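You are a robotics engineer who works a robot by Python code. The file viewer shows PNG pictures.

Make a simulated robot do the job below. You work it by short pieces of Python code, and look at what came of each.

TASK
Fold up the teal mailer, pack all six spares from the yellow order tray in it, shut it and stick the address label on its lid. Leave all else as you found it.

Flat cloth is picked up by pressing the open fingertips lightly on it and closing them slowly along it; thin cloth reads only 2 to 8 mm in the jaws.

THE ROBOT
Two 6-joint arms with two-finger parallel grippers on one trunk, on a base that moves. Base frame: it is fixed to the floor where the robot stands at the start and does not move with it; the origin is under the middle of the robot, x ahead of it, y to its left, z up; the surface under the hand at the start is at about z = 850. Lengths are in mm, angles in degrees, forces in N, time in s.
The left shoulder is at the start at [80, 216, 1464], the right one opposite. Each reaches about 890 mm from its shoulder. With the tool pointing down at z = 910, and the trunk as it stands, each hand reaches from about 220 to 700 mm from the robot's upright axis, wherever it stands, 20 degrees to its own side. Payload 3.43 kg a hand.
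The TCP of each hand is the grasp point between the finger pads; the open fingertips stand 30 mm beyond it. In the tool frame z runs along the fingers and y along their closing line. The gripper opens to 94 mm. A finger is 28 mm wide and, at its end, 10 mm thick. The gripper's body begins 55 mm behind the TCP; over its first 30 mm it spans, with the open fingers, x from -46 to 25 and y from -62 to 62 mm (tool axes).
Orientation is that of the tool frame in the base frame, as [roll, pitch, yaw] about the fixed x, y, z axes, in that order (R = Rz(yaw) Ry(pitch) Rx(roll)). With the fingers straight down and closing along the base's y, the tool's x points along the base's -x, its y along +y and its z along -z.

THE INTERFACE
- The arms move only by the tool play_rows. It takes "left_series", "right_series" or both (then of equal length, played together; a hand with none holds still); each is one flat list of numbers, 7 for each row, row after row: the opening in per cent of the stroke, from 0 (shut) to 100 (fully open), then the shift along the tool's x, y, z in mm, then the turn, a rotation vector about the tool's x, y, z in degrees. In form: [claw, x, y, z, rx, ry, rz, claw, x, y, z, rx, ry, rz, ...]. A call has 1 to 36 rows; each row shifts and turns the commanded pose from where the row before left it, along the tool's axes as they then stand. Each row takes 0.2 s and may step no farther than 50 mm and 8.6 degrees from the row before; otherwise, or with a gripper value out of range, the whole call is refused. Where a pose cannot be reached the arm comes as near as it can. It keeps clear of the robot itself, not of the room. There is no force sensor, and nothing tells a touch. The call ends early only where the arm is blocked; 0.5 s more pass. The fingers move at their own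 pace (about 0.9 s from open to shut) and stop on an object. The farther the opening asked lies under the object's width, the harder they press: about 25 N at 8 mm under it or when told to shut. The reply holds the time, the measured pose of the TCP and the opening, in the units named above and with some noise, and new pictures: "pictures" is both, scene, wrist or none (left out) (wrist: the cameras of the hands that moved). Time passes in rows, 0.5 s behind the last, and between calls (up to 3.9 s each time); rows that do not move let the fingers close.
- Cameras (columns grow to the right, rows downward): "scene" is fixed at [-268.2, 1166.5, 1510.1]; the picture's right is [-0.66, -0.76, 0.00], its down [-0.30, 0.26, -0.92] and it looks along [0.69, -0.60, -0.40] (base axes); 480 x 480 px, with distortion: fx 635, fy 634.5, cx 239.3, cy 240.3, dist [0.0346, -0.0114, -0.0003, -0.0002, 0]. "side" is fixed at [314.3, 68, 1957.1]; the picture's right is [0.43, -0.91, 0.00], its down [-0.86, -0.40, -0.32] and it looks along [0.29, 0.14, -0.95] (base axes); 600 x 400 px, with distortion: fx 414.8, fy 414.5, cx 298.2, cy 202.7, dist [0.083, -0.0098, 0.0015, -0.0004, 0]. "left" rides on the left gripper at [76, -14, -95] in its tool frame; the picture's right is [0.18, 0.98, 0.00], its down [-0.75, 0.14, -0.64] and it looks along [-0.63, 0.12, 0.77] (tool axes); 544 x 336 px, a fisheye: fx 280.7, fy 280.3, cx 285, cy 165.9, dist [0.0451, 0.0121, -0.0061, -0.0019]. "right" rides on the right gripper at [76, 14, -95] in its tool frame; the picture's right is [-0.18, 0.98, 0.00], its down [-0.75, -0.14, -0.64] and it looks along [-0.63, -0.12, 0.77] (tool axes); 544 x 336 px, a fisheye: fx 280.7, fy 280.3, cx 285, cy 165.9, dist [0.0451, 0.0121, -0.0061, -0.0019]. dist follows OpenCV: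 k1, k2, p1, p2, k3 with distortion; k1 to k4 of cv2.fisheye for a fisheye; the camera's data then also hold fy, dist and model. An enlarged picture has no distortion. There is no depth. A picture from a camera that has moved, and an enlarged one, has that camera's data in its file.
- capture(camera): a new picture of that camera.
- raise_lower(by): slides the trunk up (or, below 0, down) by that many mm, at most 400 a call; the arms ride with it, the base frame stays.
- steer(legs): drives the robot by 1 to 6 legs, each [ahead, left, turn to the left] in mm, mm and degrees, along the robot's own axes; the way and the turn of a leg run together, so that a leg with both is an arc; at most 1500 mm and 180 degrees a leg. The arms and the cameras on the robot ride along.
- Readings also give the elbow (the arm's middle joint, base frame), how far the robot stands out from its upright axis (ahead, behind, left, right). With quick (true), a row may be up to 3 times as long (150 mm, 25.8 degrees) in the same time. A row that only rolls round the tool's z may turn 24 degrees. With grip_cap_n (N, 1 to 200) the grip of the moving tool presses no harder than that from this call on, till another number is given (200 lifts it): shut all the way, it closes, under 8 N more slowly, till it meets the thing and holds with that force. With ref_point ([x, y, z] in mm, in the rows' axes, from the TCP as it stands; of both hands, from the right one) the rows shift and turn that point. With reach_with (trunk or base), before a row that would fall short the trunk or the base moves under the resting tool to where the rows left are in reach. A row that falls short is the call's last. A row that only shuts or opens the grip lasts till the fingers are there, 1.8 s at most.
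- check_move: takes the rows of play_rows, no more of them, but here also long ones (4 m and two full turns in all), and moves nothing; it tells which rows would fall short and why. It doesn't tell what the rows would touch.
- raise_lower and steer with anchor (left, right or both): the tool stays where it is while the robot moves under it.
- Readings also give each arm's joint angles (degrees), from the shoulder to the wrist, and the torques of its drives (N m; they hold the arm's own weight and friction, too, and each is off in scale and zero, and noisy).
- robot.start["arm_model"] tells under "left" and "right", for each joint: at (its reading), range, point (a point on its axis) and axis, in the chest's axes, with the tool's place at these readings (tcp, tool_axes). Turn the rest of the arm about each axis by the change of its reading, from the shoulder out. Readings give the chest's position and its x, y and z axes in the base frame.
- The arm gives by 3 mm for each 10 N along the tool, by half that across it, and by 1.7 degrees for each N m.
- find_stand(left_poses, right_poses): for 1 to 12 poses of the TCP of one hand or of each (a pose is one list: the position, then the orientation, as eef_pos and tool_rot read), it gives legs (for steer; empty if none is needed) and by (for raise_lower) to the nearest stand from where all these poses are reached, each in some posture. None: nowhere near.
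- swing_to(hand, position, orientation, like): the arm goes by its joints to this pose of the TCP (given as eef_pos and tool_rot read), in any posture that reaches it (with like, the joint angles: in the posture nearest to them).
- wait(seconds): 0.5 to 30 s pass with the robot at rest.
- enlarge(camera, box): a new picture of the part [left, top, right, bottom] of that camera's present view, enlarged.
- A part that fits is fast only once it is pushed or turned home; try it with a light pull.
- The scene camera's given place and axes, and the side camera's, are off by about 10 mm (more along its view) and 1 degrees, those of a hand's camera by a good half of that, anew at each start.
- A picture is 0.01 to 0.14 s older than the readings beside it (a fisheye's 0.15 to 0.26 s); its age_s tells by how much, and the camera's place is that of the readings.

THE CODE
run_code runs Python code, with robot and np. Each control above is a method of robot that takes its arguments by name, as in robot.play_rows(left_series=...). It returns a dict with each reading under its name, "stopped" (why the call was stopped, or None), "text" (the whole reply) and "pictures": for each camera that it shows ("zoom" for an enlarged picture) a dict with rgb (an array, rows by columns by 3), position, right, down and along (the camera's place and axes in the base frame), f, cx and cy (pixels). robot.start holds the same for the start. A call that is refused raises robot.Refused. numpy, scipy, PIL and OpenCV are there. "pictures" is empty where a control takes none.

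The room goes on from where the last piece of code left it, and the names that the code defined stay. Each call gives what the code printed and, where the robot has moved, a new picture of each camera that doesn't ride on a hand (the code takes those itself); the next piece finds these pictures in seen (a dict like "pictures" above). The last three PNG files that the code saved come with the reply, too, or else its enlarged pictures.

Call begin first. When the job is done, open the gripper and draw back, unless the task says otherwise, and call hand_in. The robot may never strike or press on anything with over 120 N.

Request:
begin()

```text
The code runs in /workdir/runs/start0.
t: 0.0
left_eef_pos: [573.4, 288.5, 1035.4]
left_tool_rot: [-180.0, -0.1, 179.9]
left_grip_width: 94.2
left_joint angles: [8.3, 25.7, 0.0, 86.8, 0.0, -112.5, -8.3]
left_joint torques: [0.06, 18.56, -0.03, 9.28, -0.04, -0.06, 0.08]
left_elbow: [269.1, 243.0, 1153.6]
right_eef_pos: [537.9, -300.0, 1034.5]
right_tool_rot: [-180.0, 0.0, -180.0]
right_grip_width: 94.0
right_joint angles: [10.5, 20.6, 0.0, 94.8, 0.0, -115.2, -10.5]
right_joint torques: [0.09, 12.61, 1.3, 5.78, 0.09, -0.1, -0.09]
right_elbow: [239.2, -245.7, 1139.3]
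trunk travel left (down, up): [-795.0, 45.0]
robot x, y, heading: [-1.3, 0.5, 0.0]
stands out: [619.0, 332.0, 350.0, 363.0]
chest position: [0.4, 0.2, 1463.2]
chest axes: [[1.0, 0.0, -0.0003], [0.0, 1.0, 0.0], [0.0003, 0.0, 1.0]]
at 0 s; pictures: scene, side
```

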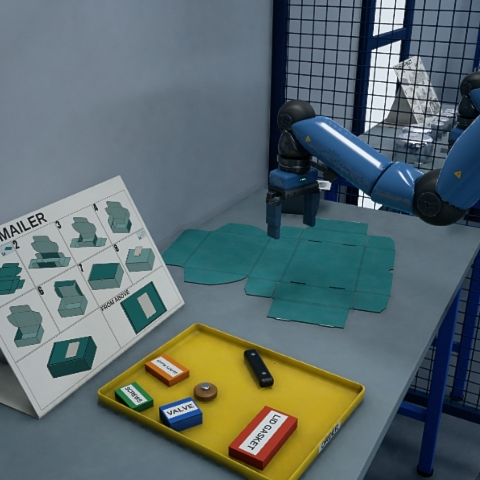

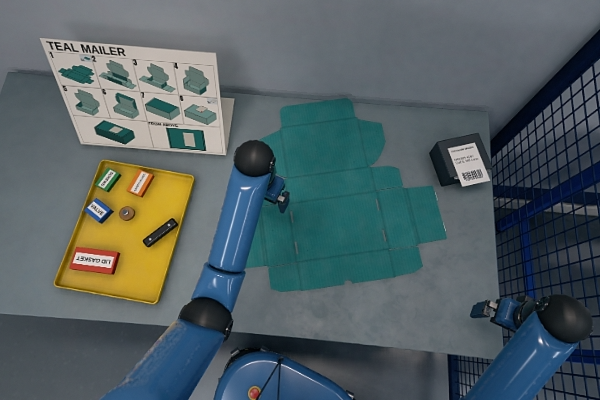

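```python
from PIL import Image
print(robot.start.keys())
print(robot.start["arm_model"])
def save(p,name):
    Image.fromarray(p['rgb']).save(name)
r=robot.enlarge(camera="side",box=[35,30,235,165]); save(r['pictures']['zoom'],'a.png')
print(r['pictures']['zoom']['rgb'].shape, r['text'])
r=robot.enlarge(camera="side",box=[40,35,135,115]); save(r['pictures']['zoom'],'b.png')
r=robot.enlarge(camera="side",box=[130,45,230,125]); save(r['pictures']['zoom'],'c.png')
```

```text
dict_keys(['stopped', 'text', 't', 'left_eef_pos', 'left_tool_rot', 'left_grip_width', 'left_joint angles', 'left_joint torques', 'left_elbow', 'right_eef_pos', 'right_tool_rot', 'right_grip_width', 'right_joint angles', 'right_joint torques', 'right_elbow', 'trunk travel left (down, up)', 'robot x, y, heading', 'stands out', 'chest position', 'chest axes', 'pictures', 'arm_model'])
{'left': {'at': [8.32, 25.71, 0.0, 86.8, 0.0, -112.51, -8.32], 'range': [[-107.0, 107.0], [-66.0, 124.0], [0.0, 0.0], [2.0, 147.0], [-164.0, 164.0], [-115.0, 115.0], [-172.0, 172.0]], 'point': [[79.6, 215.6, 102.1], [79.6, 215.6, 0.2], [126.3, 222.5, -97.7], [268.3, 243.2, -310.2], [375.2, 258.9, -305.5], [572.6, 287.7, -222.7], [572.6, 287.7, -292.7]], 'axis': [[-0.0003, 0.0, 1.0], [0.1447, -0.9895, 0.0], [0.0, 0.0, 0.0], [0.1447, -0.9895, 0.0], [-0.914, -0.1337, -0.3831], [0.1448, -0.9895, 0.0], [-0.0003, 0.0, 1.0]], 'slides': [False, False, False, False, False, False, False], 'tcp': [572.6, 287.7, -427.7], 'tool_axes': [[-1.0, 0.0, -0.0003], [0.0, 1.0, 0.0], [0.0003, 0.0, -1.0]]}, 'right': {'at': [10.51, 20.55, 0.0, 94.77, 0.0, -115.17, -10.51], 'range': [[-107.0, 107.0], [-66.0, 124.0], [0.0, 0.0], [2.0, 147.0], [-164.0, 164.0], [-115.0, 115.0], [-172.0, 172.0]], 'point': [[79.6, -215.6, 102.1], [79.6, -215.6, 0.2], [117.2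, -222.6, -101.6], [238.9, -245.2, -326.1], [344.7, -264.8, -316.1], [536.6, -300.4, -223.7], [536.8, -300.4, -293.7]], 'axis': [[0.0003, 0.0, -1.0], [-0.1824, -0.9832, 0.0], [0.0, 0.0, 0.0], [-0.1824, -0.9832, 0.0], [0.8887, -0.1649, 0.4279], [-0.1825, -0.9832, 0.0], [0.0029, -0.0006, -1.0]], 'slides': [False, False, False, False, False, False, False], 'tcp': [537.2, -300.5, -428.7], 'tool_axes': [[-1.0, 0.0001, -0.0029], [0.0001, 1.0, -0.0006], [0.0029, -0.0006, -1.0]]}}
(396, 600, 3) 2.96 times; it has an f, cx and cy of its own
at 0 s; pictures: a.png, b.png, c.png
```

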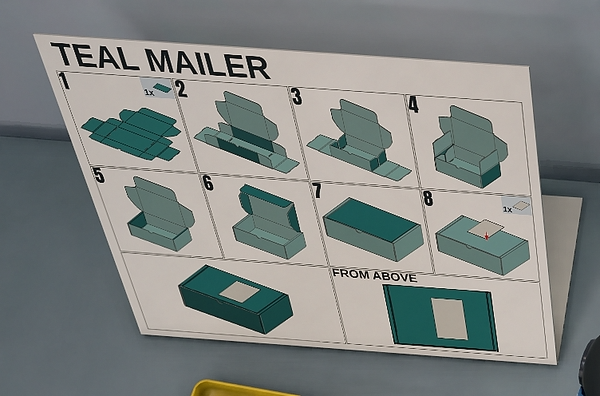

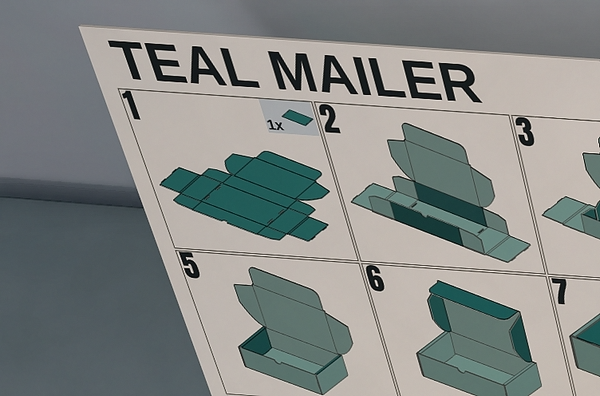

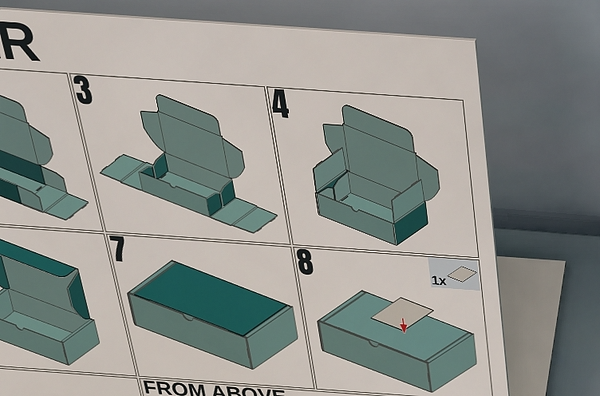

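```python
def zoom(cam,box,name):
    r=robot.enlarge(camera=cam,box=box); p=r['pictures']['zoom']; save(p,name); return p
z1=zoom("side",[225,85,465,305],'a.png')
z2=zoom("side",[410,115,510,205],'b.png')
z3=zoom("side",[40,150,210,310],'c.png')
```

```text
at 0 s; pictures: a.png, b.png, c.png
```

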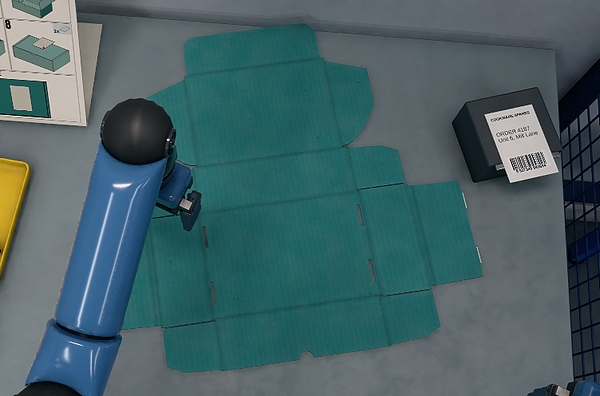

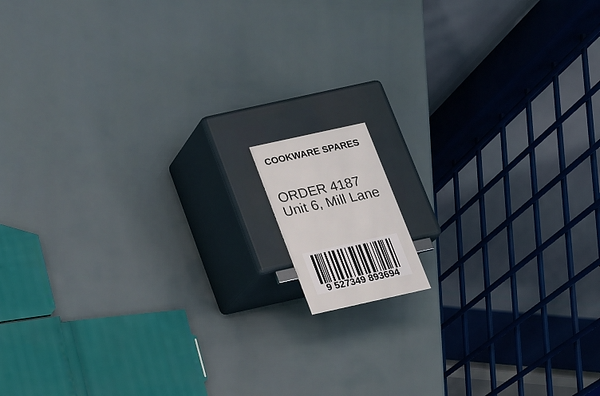

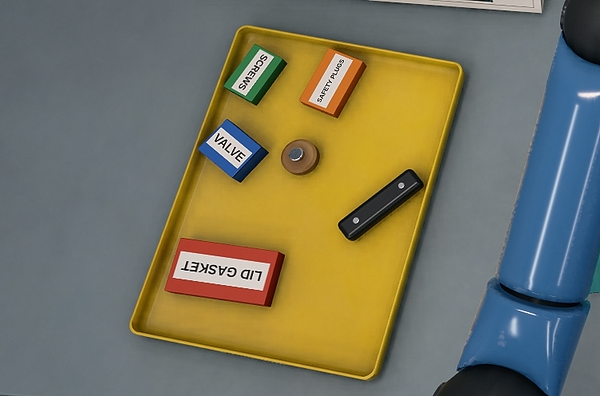

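```python
z=zoom("side",[90,50,180,100],'a.png')
z=zoom("side",[70,85,160,145],'b.png')
z4=zoom("scene",[150,170,420,340],'c.png')
```

```text
at 0 s; pictures: a.png, b.png, c.png
```

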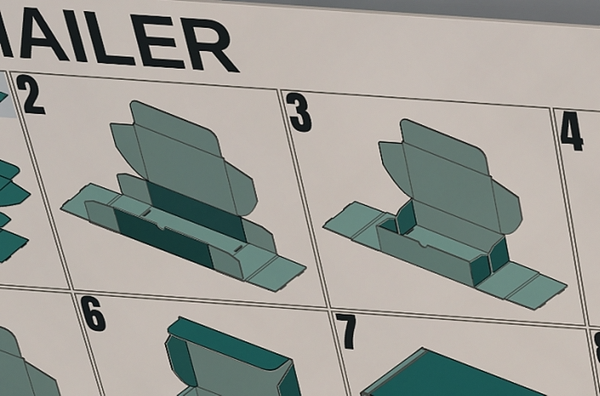

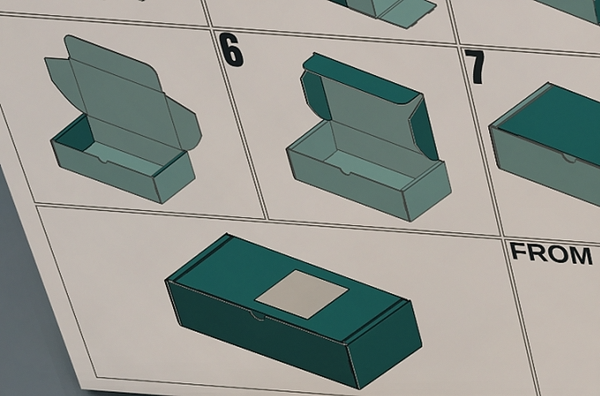

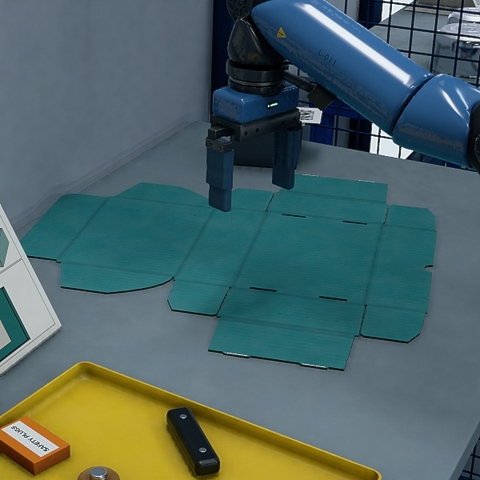

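```python
import cv2, json
from scipy.spatial.transform import Rotation as Rot
from PIL import ImageDraw
def proj(p,P):
    P=np.asarray(P,float); sh=P.shape[:-1]; P=P.reshape(-1,3)
    A=np.array([p['right'],p['down'],p['along']],float)
    c=(P-np.array(p['position']))@A.T
    fx=p['f']; fy=p.get('fy',fx) or fx
    x=c[:,0]/c[:,2]; y=c[:,1]/c[:,2]
    d=p.get('dist',None)
    if d is not None and len(d)==4:
        r=np.hypot(c[:,0],c[:,1])+1e-9; th=np.arctan2(r,c[:,2])
        td=th*(1+d[0]*th**2+d[1]*th**4+d[2]*th**6+d[3]*th**8)
        x=c[:,0]/r*td; y=c[:,1]/r*td
    elif d is not None and len(d)==5:
        r2=x*x+y*y; k=1+d[0]*r2+d[1]*r2**2+d[4]*r2**3
        x,y=x*k+2*d[2]*x*y+d[3]*(r2+2*x*x), y*k+d[2]*(r2+2*y*y)+2*d[3]*x*y
    return np.stack([fx*x+p['cx'],fy*y+p['cy']],-1).reshape(*sh,2)
def ray(p,uv):
    A=np.array([p['right'],p['down'],p['along']],float)
    fx=p['f']; fy=p.get('fy',fx) or fx
    K=np.array([[fx,0,p['cx']],[0,fy,p['cy']],[0,0,1.]])
    d=p.get('dist',None); q=np.array(uv,float).reshape(1,1,2)
    if d is not None and len(d)==4: n=cv2.fisheye.undistortPoints(q,K,np.array(d,float)).ravel()
    elif d is not None and len(d)==5: n=cv2.undistortPoints(q,K,np.array(d,float)).ravel()
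    else: n=np.array([(uv[0]-p['cx'])/fx,(uv[1]-p['cy'])/fy])
    v=np.linalg.solve(A,np.array([n[0],n[1],1.]))
    return np.array(p['position'],float), v/np.linalg.norm(v)
def onz(p,uv,z=850):
    o,v=ray(p,uv); return o+v*(z-o[2])/v[2]
def tri(obs):
    A=np.zeros((3,3)); b=np.zeros(3); R=[]
    for p,uv in obs:
        o,v=ray(p,uv); M=np.eye(3)-np.outer(v,v); A+=M; b+=M@o; R.append((o,M))
    X=np.linalg.solve(A,b); return X,[round(float(np.linalg.norm(M@(X-o))),1) for o,M in R]
def ortho(p,x0,x1,y0,y1,z=850,s=1.0,grid=50,name=None):
    # up = +x, left = +y
    xs=np.arange(x1,x0,-1/s); ys=np.arange(y1,y0,-1/s)
    X,Y=np.meshgrid(xs,ys,indexing='ij')
    uv=proj(p,np.stack([X,Y,np.full_like(X,z)],-1)).astype(np.float32)
    im=cv2.remap(p['rgb'],uv[...,0],uv[...,1],cv2.INTER_CUBIC)
    I=Image.fromarray(im); D=ImageDraw.Draw(I,'RGBA')
    if grid:
        for x in np.arange(np.ceil(x0/grid)*grid,x1,grid):
            D.line([(0,(x1-x)*s),(I.size[0],(x1-x)*s)],fill=(255,255,0,60)); D.text((2,(x1-x)*s),str(int(x)),fill=(255,255,0,255))
        for y in np.arange(np.ceil(y0/grid)*grid,y1,grid):
            D.line([((y1-y)*s,0),((y1-y)*s,I.size[1])],fill=(255,255,0,60)); D.text(((y1-y)*s+2,2),str(int(y)),fill=(255,255,0,255))
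    if name: I.save(name)
    return I
S0=robot.start['pictures']
print({k:v for k,v in S0['side'].items() if k!='rgb'})
print({k:v for k,v in z1.items() if k!='rgb'})
ortho(S0['side'],250,1300,-400,1000,name='a.png',s=0.7,grid=100)
ortho(z1,400,1150,-300,450,name='b.png',s=1.2)
ortho(z4,400,1150,-300,450,name='c.png',s=1.2)
```

```text
{'position': array([ 314.3,   68. , 1957.1]), 'right': array([ 0.4254, -0.905 ,  0.    ]), 'down': array([-0.8579, -0.4033, -0.3185]), 'along': array([ 0.2882,  0.1355, -0.9479]), 'f': 414.8, 'cx': 298.2, 'cy': 202.7, 'fy': 414.5, 'dist': array([ 0.083 , -0.0098,  0.0015, -0.0004,  0.    ]), 'model': 'radial', 'age_s': 0.022}
{'position': array([ 314.3,   68. , 1957.1]), 'right': array([ 0.4254, -0.905 ,  0.    ]), 'down': array([-0.8579, -0.4033, -0.3185]), 'along': array([ 0.2882,  0.1355, -0.9479]), 'f': 750.8, 'cx': 216.8, 'cy': 211.7, 'age_s': 0.022}
at 0 s; pictures: a.png, b.png, c.png
```

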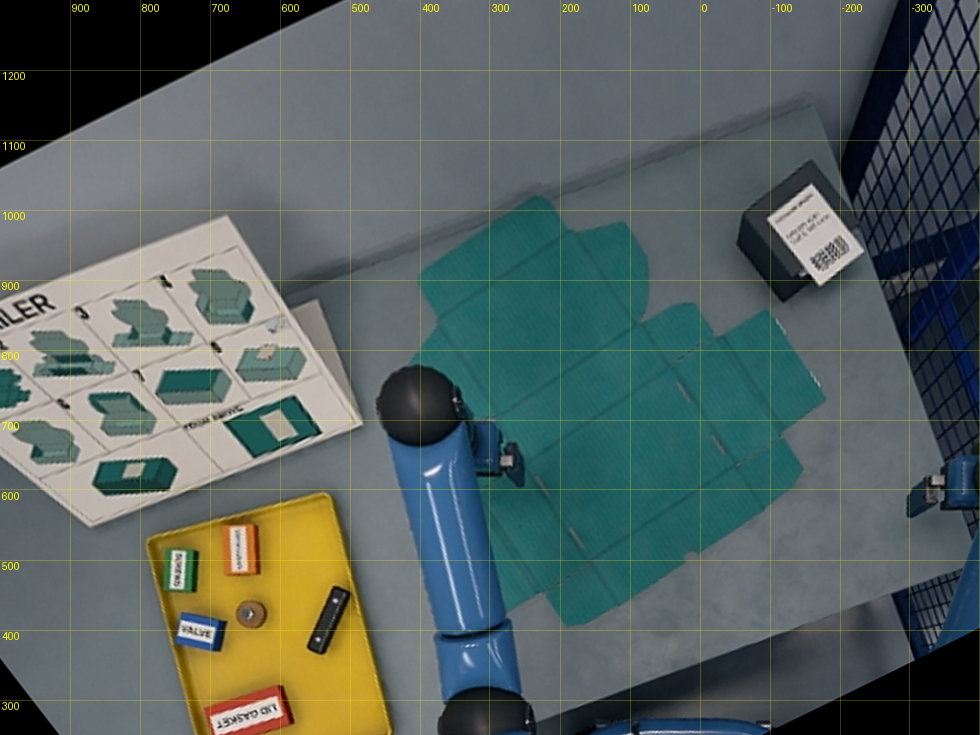

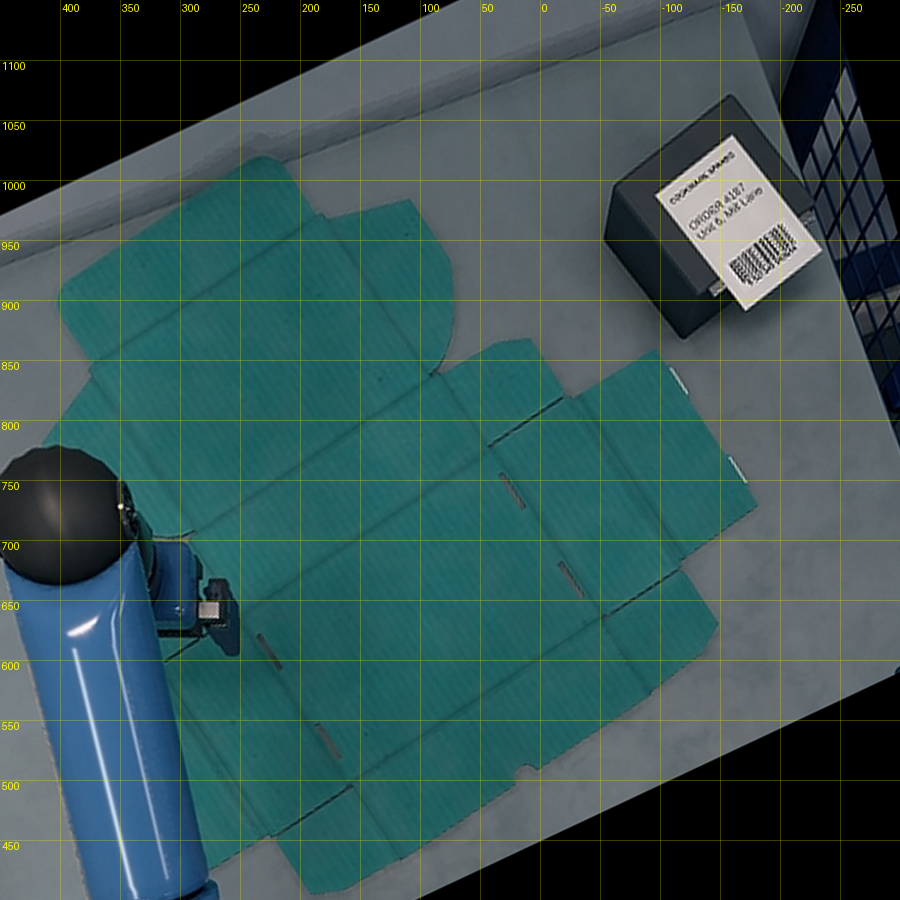

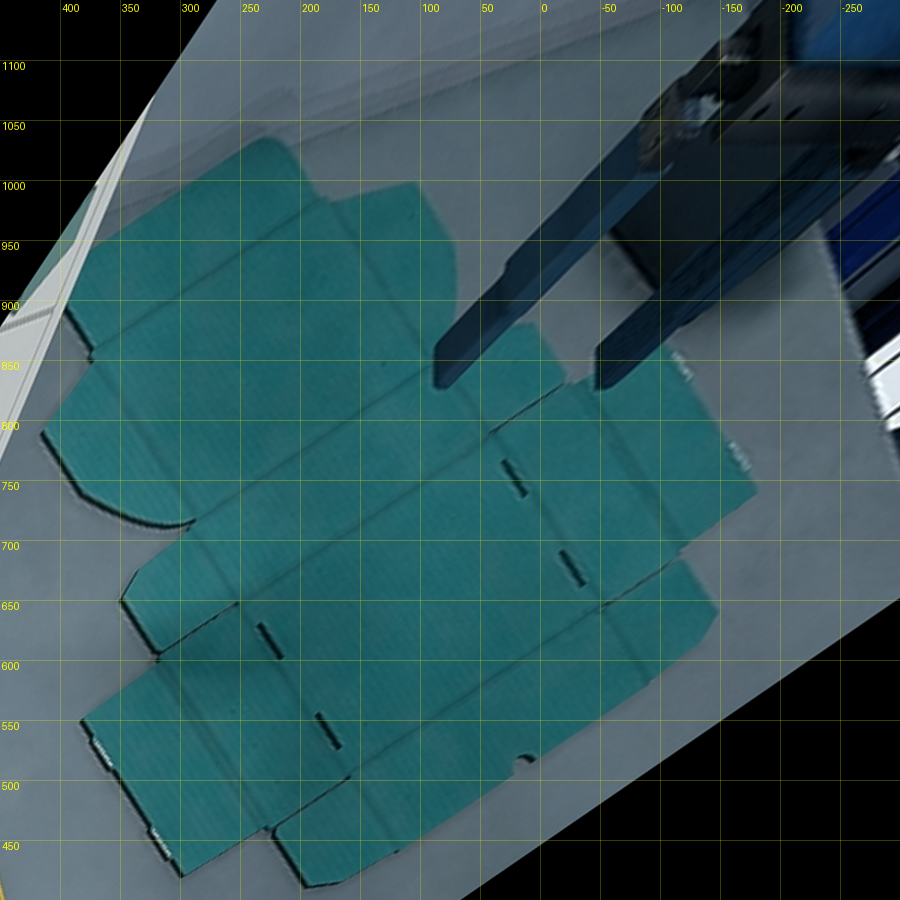

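```python
pl=robot.capture(camera='left')['pictures']['left']; save(pl,'a.png')
pr=robot.capture(camera='right')['pictures']['right']; save(pr,'b.png')
print({k:v for k,v in pl.items() if k!='rgb'})
z=zoom("side",[180,300,420,400],'c.png')
print([m for m in dir(robot) if not m.startswith('_')])
```

```text
{'position': array([ 495.8,  273.8, 1130.3]), 'right': array([-1.851e-01,  9.827e-01,  4.000e-04]), 'down': array([0.7536, 0.1417, 0.6418]), 'along': array([ 0.6307,  0.1192, -0.7668]), 'f': 280.7, 'cx': 285.0, 'cy': 165.9, 'fy': 280.3, 'dist': array([ 0.0451,  0.0121, -0.0061, -0.0019]), 'model': 'fisheye', 'age_s': 0.239}
['Refused', 'start']
at 0 s; pictures: a.png, b.png, c.png
```

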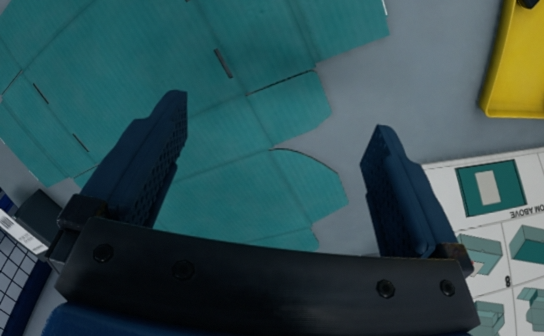

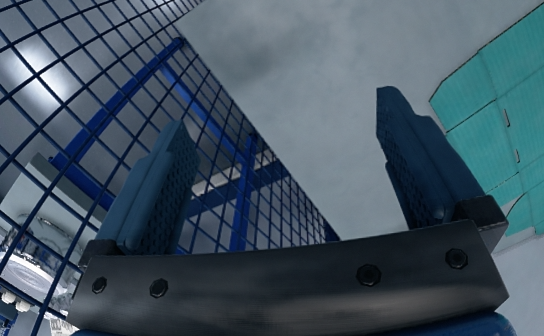

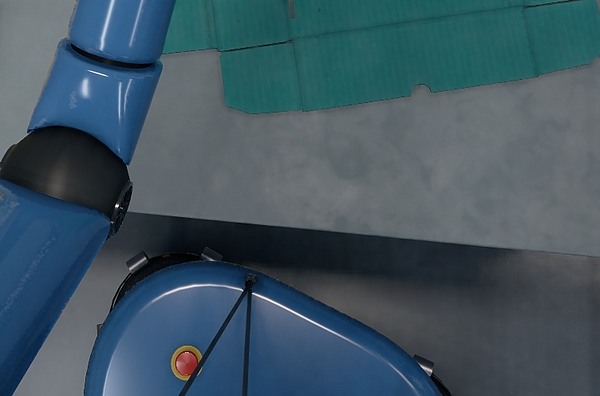

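```python
lib = r'''
import numpy as np, cv2
from scipy.spatial.transform import Rotation as Rot, Slerp
from scipy.optimize import least_squares
from PIL import Image, ImageDraw
np.set_printoptions(precision=1,suppress=True,linewidth=160)
AM=robot.start['arm_model']
ST=dict(robot.start)
def rpy(r): return Rot.from_euler('xyz',r,degrees=True).as_matrix()
def torpy(R): return Rot.from_matrix(R).as_euler('xyz',degrees=True)
def rv(ax,deg): 
    ax=np.array(ax,float); return Rot.from_rotvec(ax/np.linalg.norm(ax)*np.radians(deg)).as_matrix()
def upd(r):
    for k,v in r.items():
        if k not in('pictures','text'): ST[k]=v
    return r
def meas(h): return np.array(ST[h+'_eef_pos'],float), rpy(ST[h+'_tool_rot'])
def fk_chest(h,q):
    m=AM[h]; R=np.eye(3); t=np.zeros(3); pts=[]
    for i in range(7):
        p=np.array(m['point'][i]); a=np.array(m['axis'][i]); pts.append(R@p+t)
        if np.linalg.norm(a)<.5: continue
        Ri=rv(a,q[i]-m['at'][i]); t=t+R@(p-Ri@p); R=R@Ri
    return R@np.array(m['tcp'])+t, R@np.array(m['tool_axes']).T, pts
def chest():
    return np.array(ST['chest position'],float), np.array(ST['chest axes'],float).T
def fk(h,q,ch=None):
    c,C=ch or chest(); p,R,pts=fk_chest(h,q); return c+C@p, C@R, [c+C@x for x in pts]
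'''
exec(lib)
for h in('left','right'):
    p,R,pts=fk(h,ST[h+'_joint angles']); print(p,torpy(R),np.array(pts))
    q=[0,0,0,0,0,0,0]; p,R,pts=fk_chest(h,q); print('zero',p,R,np.array(pts))
z=zoom("left",[60,60,240,260],'a.png')
z=zoom("left",[220,30,400,200],'b.png')
z=zoom("scene",[250,140,340,245],'c.png')
```

```text
[ 572.9  287.7 1035.2] [180.  -0. 180.] [[  80.   215.8 1565.3]
 [  80.   215.8 1463.4]
 [ 126.7  222.7 1365.5]
 [ 268.6  243.3 1152.9]
 [ 375.5  259.  1157.5]
 [ 572.9  287.7 1240.2]
 [ 572.9  287.7 1170.2]]
zero [  79.9  215.7 -884.8] [[-1.  0.  0.]
 [ 0.  1.  0.]
 [-0.  0. -1.]] [[  79.6  215.6  102.1]
 [  79.6  215.6    0.2]
 [  79.7  215.7 -108.5]
 [ 116.8  215.6 -362.2]
 [  79.7  215.7 -463.8]
 [  79.9  215.6 -679.8]
 [  79.9  215.6 -749.8]]
[ 537.8 -300.3 1034.9] [-180.     0.2  180. ] [[  80.  -215.4 1565.3]
 [  80.  -215.4 1463.4]
 [ 117.7 -222.4 1361.6]
 [ 239.5 -245.  1137.2]
 [ 345.3 -264.6 1147.3]
 [ 537.1 -300.1 1239.9]
 [ 537.3 -300.2 1169.9]]
zero [  79.9 -215.7 -884.7] [[-1. -0.  0.]
 [-0.  1. -0.]
 [-0. -0. -1.]] [[  79.6 -215.6  102.1]
 [  79.6 -215.6    0.2]
 [  79.7 -215.6 -108.5]
 [ 116.8 -215.7 -362.2]
 [  79.8 -215.7 -463.8]
 [  79.9 -215.7 -679.7]
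 [  79.9 -215.6 -749.7]]
at 0 s; pictures: a.png, b.png, c.png
```

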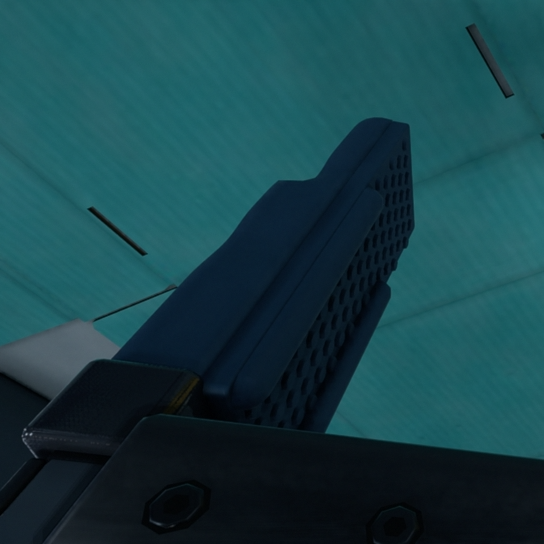

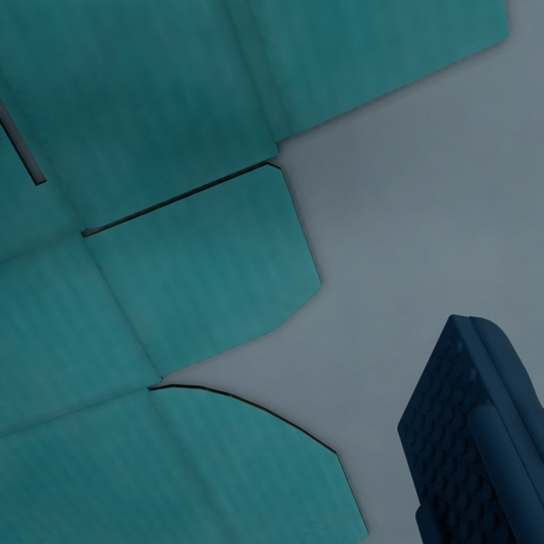

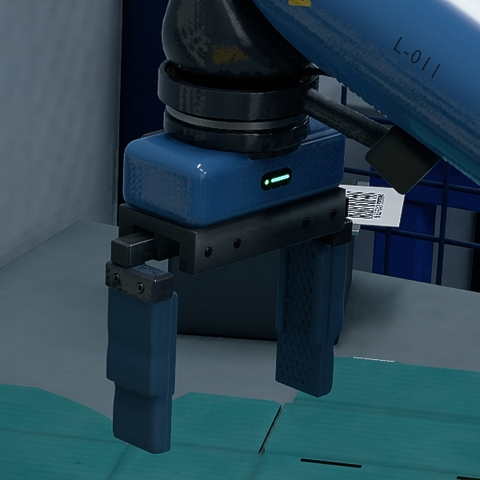

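```python
s=S0['side']
for uv in [(2,314),(150,326),(240,334),(400,348),(493,358),(490,112),(8,71),(240,92)]:
    print(uv,onz(s,uv))
ortho(S0['side'],-100,1300,-700,1100,name='a.png',s=0.6,grid=100)
print(robot.start['text'])
```

```text
(2, 314) [ 74.3 768.4 850. ]
(150, 326) [195.8 424.6 850. ]
(240, 334) [272.5 210.4 850. ]
(400, 348) [ 413.9 -164.8  850. ]
(493, 358) [ 491.6 -374.1  850. ]
(490, 112) [1152.4 -169.2  850. ]
(8, 71) [ 659.1 1195.5  850. ]
(240, 92) [899.8 540.6 850. ]
t: 0.0
left_eef_pos: [573.4, 288.5, 1035.4]
left_tool_rot: [-180.0, -0.1, 179.9]
left_grip_width: 94.2
left_joint angles: [8.3, 25.7, 0.0, 86.8, 0.0, -112.5, -8.3]
left_joint torques: [0.06, 18.56, -0.03, 9.28, -0.04, -0.06, 0.08]
left_elbow: [269.1, 243.0, 1153.6]
right_eef_pos: [537.9, -300.0, 1034.5]
right_tool_rot: [-180.0, 0.0, -180.0]
right_grip_width: 94.0
right_joint angles: [10.5, 20.6, 0.0, 94.8, 0.0, -115.2, -10.5]
right_joint torques: [0.09, 12.61, 1.3, 5.78, 0.09, -0.1, -0.09]
right_elbow: [239.2, -245.7, 1139.3]
trunk travel left (down, up): [-795.0, 45.0]
robot x, y, heading: [-1.3, 0.5, 0.0]
stands out: [619.0, 332.0, 350.0, 363.0]
chest position: [0.4, 0.2, 1463.2]
chest axes: [[1.0, 0.0, -0.0003], [0.0, 1.0, 0.0], [0.0003, 0.0, 1.0]]
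at 0 s; pictures: a.png
```

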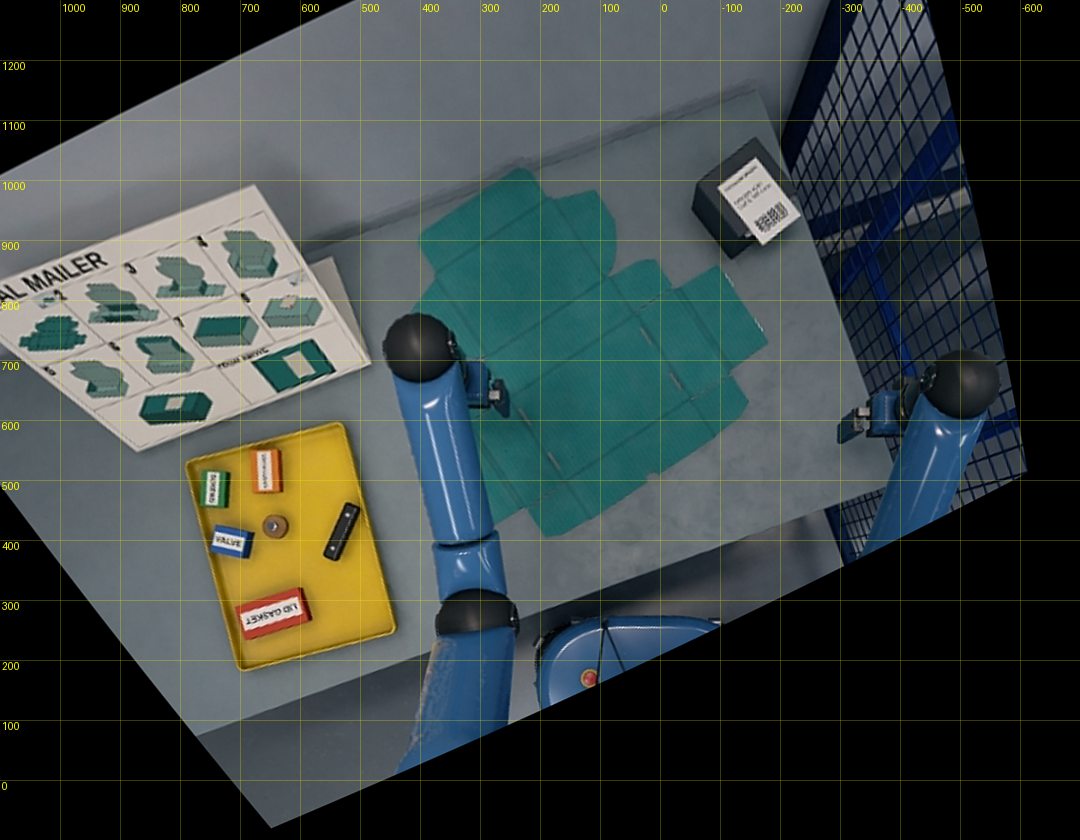

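```python
lib2 = r'''
TH=20.0
WB=rv([0,0,1],-TH)   # base -> work frame
def toW(p):
    q=dict(p)
    for k in('position','right','down','along'): q[k]=WB@np.array(p[k],float)
    return q
def meas(h): return WB@np.array(ST[h+'_eef_pos'],float), WB@rpy(ST[h+'_tool_rot'])
def chest(): return WB@np.array(ST['chest position'],float), WB@np.array(ST['chest axes'],float).T
def cap(c,name=None):
    r=robot.capture(camera=c); p=toW(r['pictures'][c]); p['cam']=c
    if name: save(p,name)
    return p
def zoom(c,box,name=None):
    r=robot.enlarge(camera=c,box=[int(b) for b in box]); p=toW(r['pictures']['zoom']); p['cam']=c
    if name: save(p,name)
    return p
R0=np.diag([-1.,1,-1])
def ori(yaw=0,pitch=0,roll=0):
    # pitch>0: fingers point forward (along yaw dir); roll>0: fingers point to the left of yaw dir
    return rv([0,0,1],yaw)@rv([0,1,0],-pitch)@rv([1,0,0],roll)@R0
CMD={}; GR={'left':100.,'right':100.}
def sync(h=None):
    for k in([h] if h else ['left','right']): CMD[k]=meas(k)
def show():
    for h in('left','right'):
        p,R=meas(h); cp,cR=CMD[h]
        print(h,'tcp',p,'tip',p+30*R[:,2],'err',p-cp,'rerr',np.degrees(Rot.from_matrix(R@cR.T).as_rotvec()),'w',ST[h+'_grip_width'],'q',np.array(ST[h+'_joint angles']))
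    print('chest',chest()[0],'t',ST['t'],'stopped',ST['stopped'])
IDX=[0,1,3,4,5,6]
def ik(h,p,R,q0=None,ch=None):
    q0=np.array(ST[h+'_joint angles'] if q0 is None else q0,float); rg=np.array(AM[h]['range'])[IDX]
    def f(x):
        q=np.zeros(7); q[IDX]=x; a,b,_=fk(h,q,ch)
        return np.r_[a-p,200*Rot.from_matrix(b@R.T).as_rotvec()]
    s=least_squares(f,np.clip(q0[IDX],rg[:,0]+.01,rg[:,1]-.01),bounds=(rg[:,0],rg[:,1]))
    q=np.zeros(7); q[IDX]=s.x
    return q,float(np.linalg.norm(s.fun))
def interp(a,b,n):
    (p0,Ra),(p1,Rb)=a,b; w=Rot.from_matrix(Rb@Ra.T).as_rotvec()
    return [(p0+(p1-p0)*k/n,Rot.from_rotvec(w*k/n).as_matrix()@Ra) for k in range(1,n+1)]
def nsteps(a,b,step,astep):
    return max(1,int(np.ceil(np.linalg.norm(b[0]-a[0])/step-1e-6)),int(np.ceil(np.degrees(Rot.from_matrix(b[1]@a[1].T).magnitude())/astep-1e-6)))
def mkrows(start,poses,grips):
    out=[]; p,R=start
    for (q,S),g in zip(poses,grips):
        out+=[float(g)]+[float(x) for x in R.T@(q-p)]+[float(x) for x in np.degrees(Rot.from_matrix(R.T@S).as_rotvec())]
        p,R=q,S
    return out
def play(paths,grips=None,cap_n=None,check=True):
    # paths: hand -> list of poses ; grips: hand -> number or list
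    grips=grips or {}; n=max(len(v) for v in paths.values())
    P={h:list(v)+[v[-1]]*(n-len(v)) for h,v in paths.items()}
    G={}
    for h in P:
        g=grips.get(h,GR[h]); g=list(g) if hasattr(g,'__len__') else [g]*n
        G[h]=g+[g[-1]]*(n-len(g))
    if check:
        for h in P:
            q=None
            for k in sorted(set(list(range(0,n,3))+[n-1])):
                q,e=ik(h,*P[h][k],q)
                if e>4: raise RuntimeError(f'{h} row {k}/{n} unreachable e={e:.1f} q={q}')
    for i in range(0,n,36):
        kw={h+'_series':mkrows(CMD[h],P[h][i:i+36],G[h][i:i+36]) for h in P}
        if cap_n: kw['grip_cap_n']=cap_n
        r=upd(robot.play_rows(**kw)); ST['text']=r['text']
        for h in P: CMD[h]=P[h][min(n,i+36)-1]; GR[h]=G[h][min(n,i+36)-1]
        if r['stopped']:
            print('STOPPED',r['stopped']); show(); sync(); raise RuntimeError('stopped')
    return r
def tipp(t,R): return (np.array(t,float)-30*R[:,2],R)   # pose from the fingertip centre
def tip(h): p,R=CMD[h]; return p+30*R[:,2]
def go(left=None,right=None,gl=None,gr=None,step=30,astep=6,cap_n=None,check=True):
    # left/right: pose or list of poses (TCP)
    T={}
    for h,w in(('left',left),('right',right)):
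        if w is not None: T[h]=w if isinstance(w,list) else [w]
    for h,g in(('left',gl),('right',gr)):
        if g is not None and h not in T: T[h]=[CMD[h]]
    m=max(len(v) for v in T.values()); paths={h:[] for h in T}; cur={h:CMD[h] for h in T}
    for k in range(m):
        tg={h:T[h][min(k,len(T[h])-1)] for h in T}; tg={h:(np.array(v[0],float),v[1]) for h,v in tg.items()}
        n=max(nsteps(cur[h],tg[h],step,astep) for h in T)
        for h in T: paths[h]+=interp(cur[h],tg[h],n)
        cur=tg
    G={}
    if gl is not None: G['left']=gl
    if gr is not None: G['right']=gr
    return play(paths,G,cap_n,check)
def rel(h,d): return (CMD[h][0]+np.array(d,float),CMD[h][1])
def rest(s=0.5): upd(robot.wait(seconds=s))
'''
exec(lib2)
r=upd(robot.steer(legs=[[0,0,20]])); print(r['text']); sync(); show()
```

```text
t: 1.7
left_eef_pos: [443.3, 462.5, 1034.2]
left_tool_rot: [180.0, -0.1, -160.4]
left_grip_width: 94.2
left_joint angles: [8.3, 25.7, 0.0, 86.8, 0.0, -112.5, -8.3]
left_joint torques: [-0.27, 18.18, 0.4, 8.59, -0.24, -0.03, 0.07]
left_elbow: [170.5, 319.7, 1154.1]
right_eef_pos: [608.2, -102.1, 1033.7]
right_tool_rot: [180.0, 0.2, -160.3]
right_grip_width: 94.0
right_joint angles: [10.5, 20.6, 0.0, 94.8, 0.0, -115.2, -10.5]
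right_joint torques: [0.1, 12.33, 0.89, 6.18, 0.26, -0.02, -0.01]
right_elbow: [310.7, -148.0, 1136.8]
trunk travel left (down, up): [-795.0, 45.0]
robot x, y, heading: [0.5, 4.1, 19.9]
stands out: [619.0, 372.0, 358.0, 363.0]
chest position: [0.5, -0.5, 1462.4]
chest axes: [[0.9414, 0.3373, -0.0004], [-0.3373, 0.9414, 0.0008], [0.0006, -0.0006, 1.0]]
left tcp [ 574.8  283.  1034.2] tip [ 574.7  283.  1004.2] err [0. 0. 0.] rerr [0. 0. 0.] w 94.2 q [   8.3   25.7    0.    86.8    0.  -112.5   -8.3]
right tcp [ 536.6 -304.  1033.7] tip [ 536.7 -304.  1003.7] err [0. 0. 0.] rerr [0. 0. 0.] w 94.0 q [  10.5   20.6    0.    94.8    0.  -115.2  -10.5]
chest [   0.3   -0.6 1462.4] t 1.7 stopped None
at 2 s; pictures: scene, side
```

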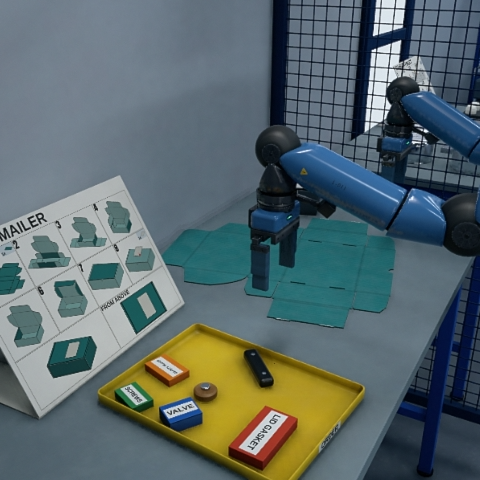

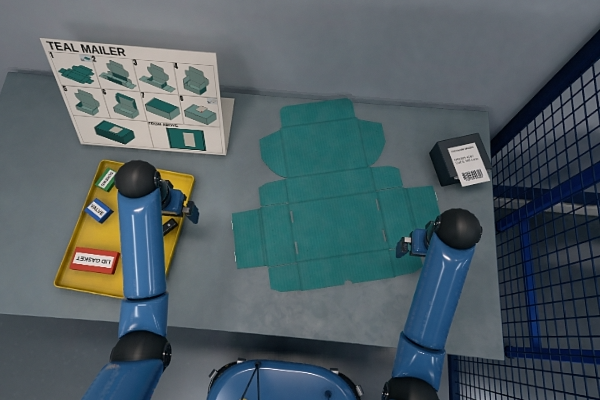

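```python
V=[]
def snap(h,name=None):
    r=upd(robot.wait(seconds=0.5)); p=cap(h,name); p['tool']=meas(h); V.append(p); return p
def sheet(ps,name,cols=2):
    ims=[p['rgb'] if isinstance(p,dict) else np.array(p) for p in ps]
    H=max(i.shape[0] for i in ims); Wd=max(i.shape[1] for i in ims); rows=(len(ims)+cols-1)//cols
    out=np.zeros((H*rows,Wd*cols,3),np.uint8)
    for k,i in enumerate(ims): out[(k//cols)*H:(k//cols)*H+i.shape[0],(k%cols)*Wd:(k%cols)*Wd+i.shape[1]]=i[...,:3]
    Image.fromarray(out).save(name)
zs=zoom('side',[220,85,460,305],'b.png')
go(left=([560,60,1000],ori(0)),right=([560,-280,1000],ori(0))); show()
a=snap('left'); b=snap('right')
go(left=([580,40,990],ori(-50)),right=([600,-280,990],ori(50))); show()
c=snap('left'); d=snap('right')
sheet([a,b,c,d],'a.png')
ortho(zs,330,1030,-450,250,name='c.png',s=1.4)
```

```text
left tcp [ 560.    61.1 1003. ] tip [560.   61.2 973. ] err [-0.   1.1  3. ] rerr [ 0.2 -0.1  0.1] w 94.2 q [ -17.6   25.4    0.    81.4   -0.1 -106.7   18. ]
right tcp [ 559.8 -279.1 1000.6] tip [ 559.8 -279.1  970.6] err [-0.2  0.9  0.6] rerr [-0.  -0.   0.2] w 94.0 q [   7.1   22.2    0.    86.    -0.1 -108.2   -7.6]
chest [   1.1    0.  1464. ] t 3.8 stopped None
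left tcp [579.4  42.4 990.5] tip [579.4  42.3 960.5] err [-0.6  2.4  0.5] rerr [-0.1  0.2  0.3] w 94.2 q [ -18.7   29.4    0.    72.7    0.2 -102.1  -30.8]
right tcp [ 599.  -280.9  990.7] tip [ 599.  -280.9  960.7] err [-1.  -0.9  0.7] rerr [0.1 0.1 0. ] w 94.0 q [   6.7   28.7    0.    73.8    0.1 -102.7  -56.9]
chest [   1.1    0.4 1463.9] t 7.2 stopped None
at 8 s; pictures: scene, side, b.png, a.png, c.png
```

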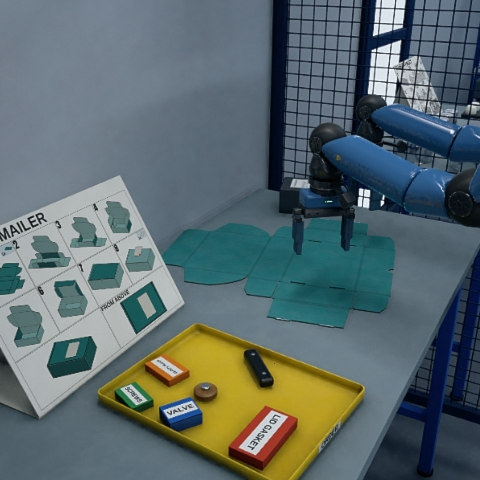

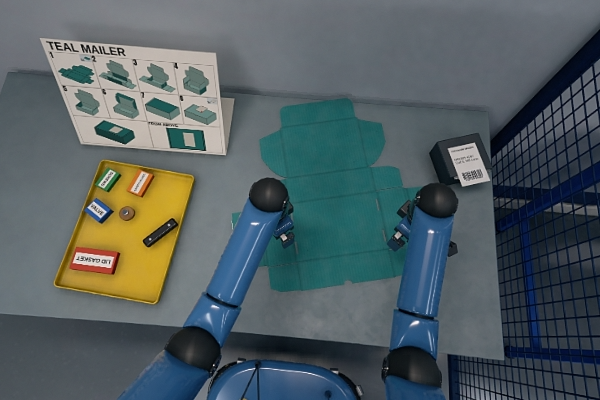

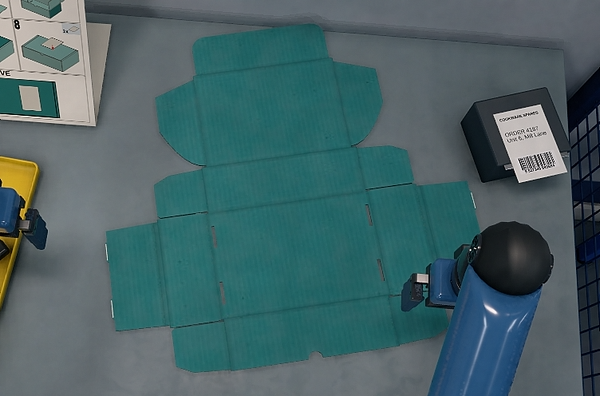

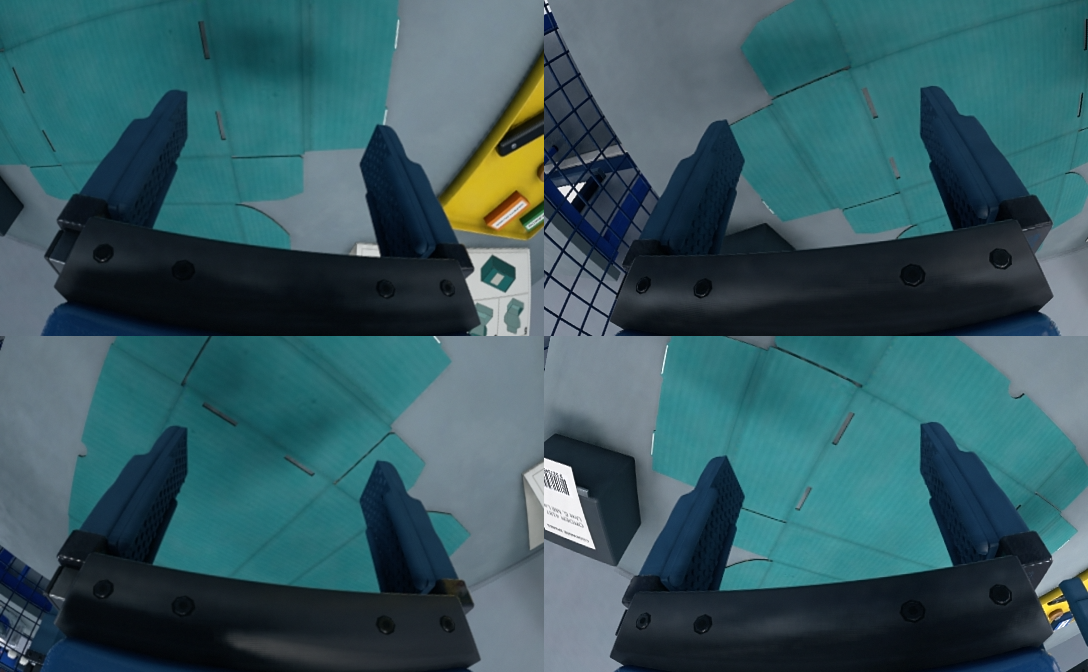

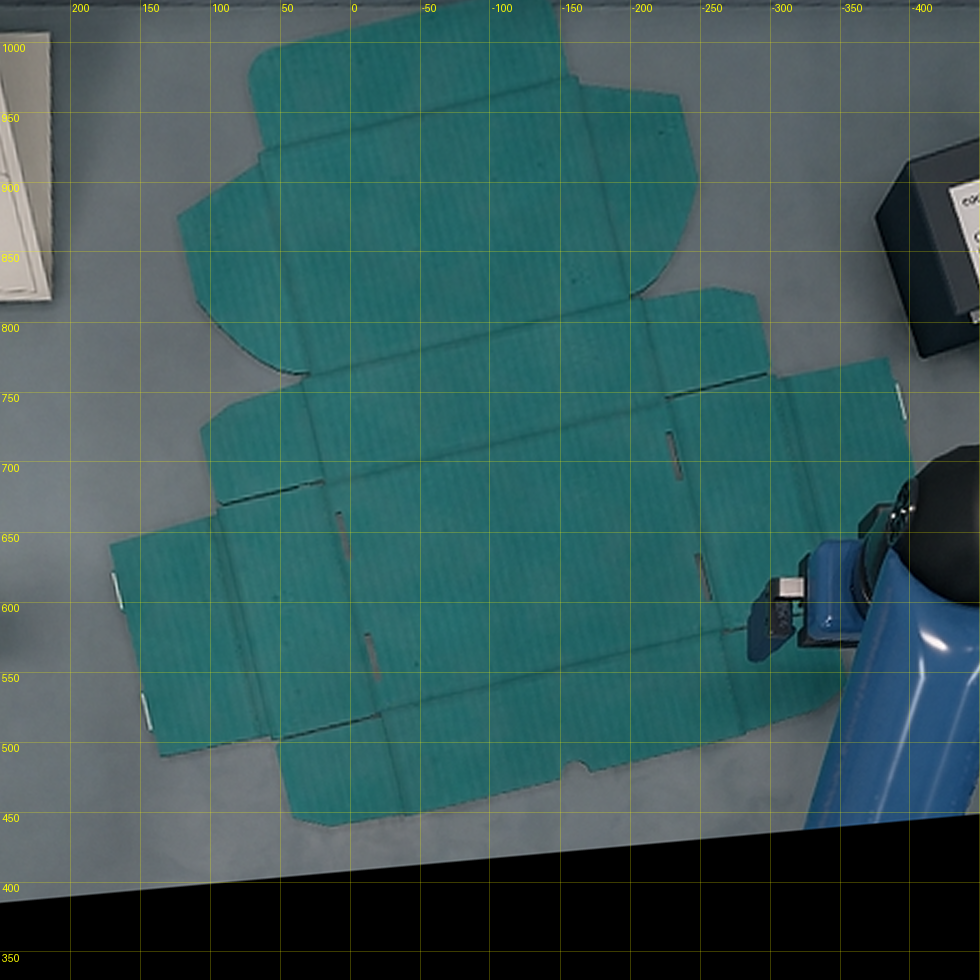

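```python
ps=[]
for L,Rr in [ (([640,40,960],ori(10)),([660,-280,960],ori(10))),
              (([520,20,950],ori(-30)),([540,-270,950],ori(40))),
              (([600,80,950],ori(-90)),([640,-330,950],ori(90))),
              (([700,20,990],ori(0,25)),([700,-250,990],ori(20,25))),
              (([560,0,1000],ori(80)),([600,-250,1000],ori(-70))) ]:
    go(left=L,right=Rr); ps+= [snap('left'),snap('right')]
show()
sheet(ps[:6],'a.png'); sheet(ps[6:],'b.png')
```

```text
left tcp [559.7   0.8 999.9] tip [559.8   0.9 969.9] err [-0.3  0.8 -0.1] rerr [ 0.2 -0.  -0.1] w 94.2 q [ -23.9   29.     0.    75.2   -0.2 -104.1  104.1]
right tcp [ 601.2 -248.6 1002.2] tip [ 601.1 -248.6  972.2] err [1.2 1.4 2.2] rerr [0.  0.2 0.1] w 94.0 q [   3.4   28.6    0.    75.9    0.  -104.7   66.2]
chest [   1.2    0.4 1463.9] t 27.7 stopped None
at 28 s; pictures: scene, side, a.png, b.png
```

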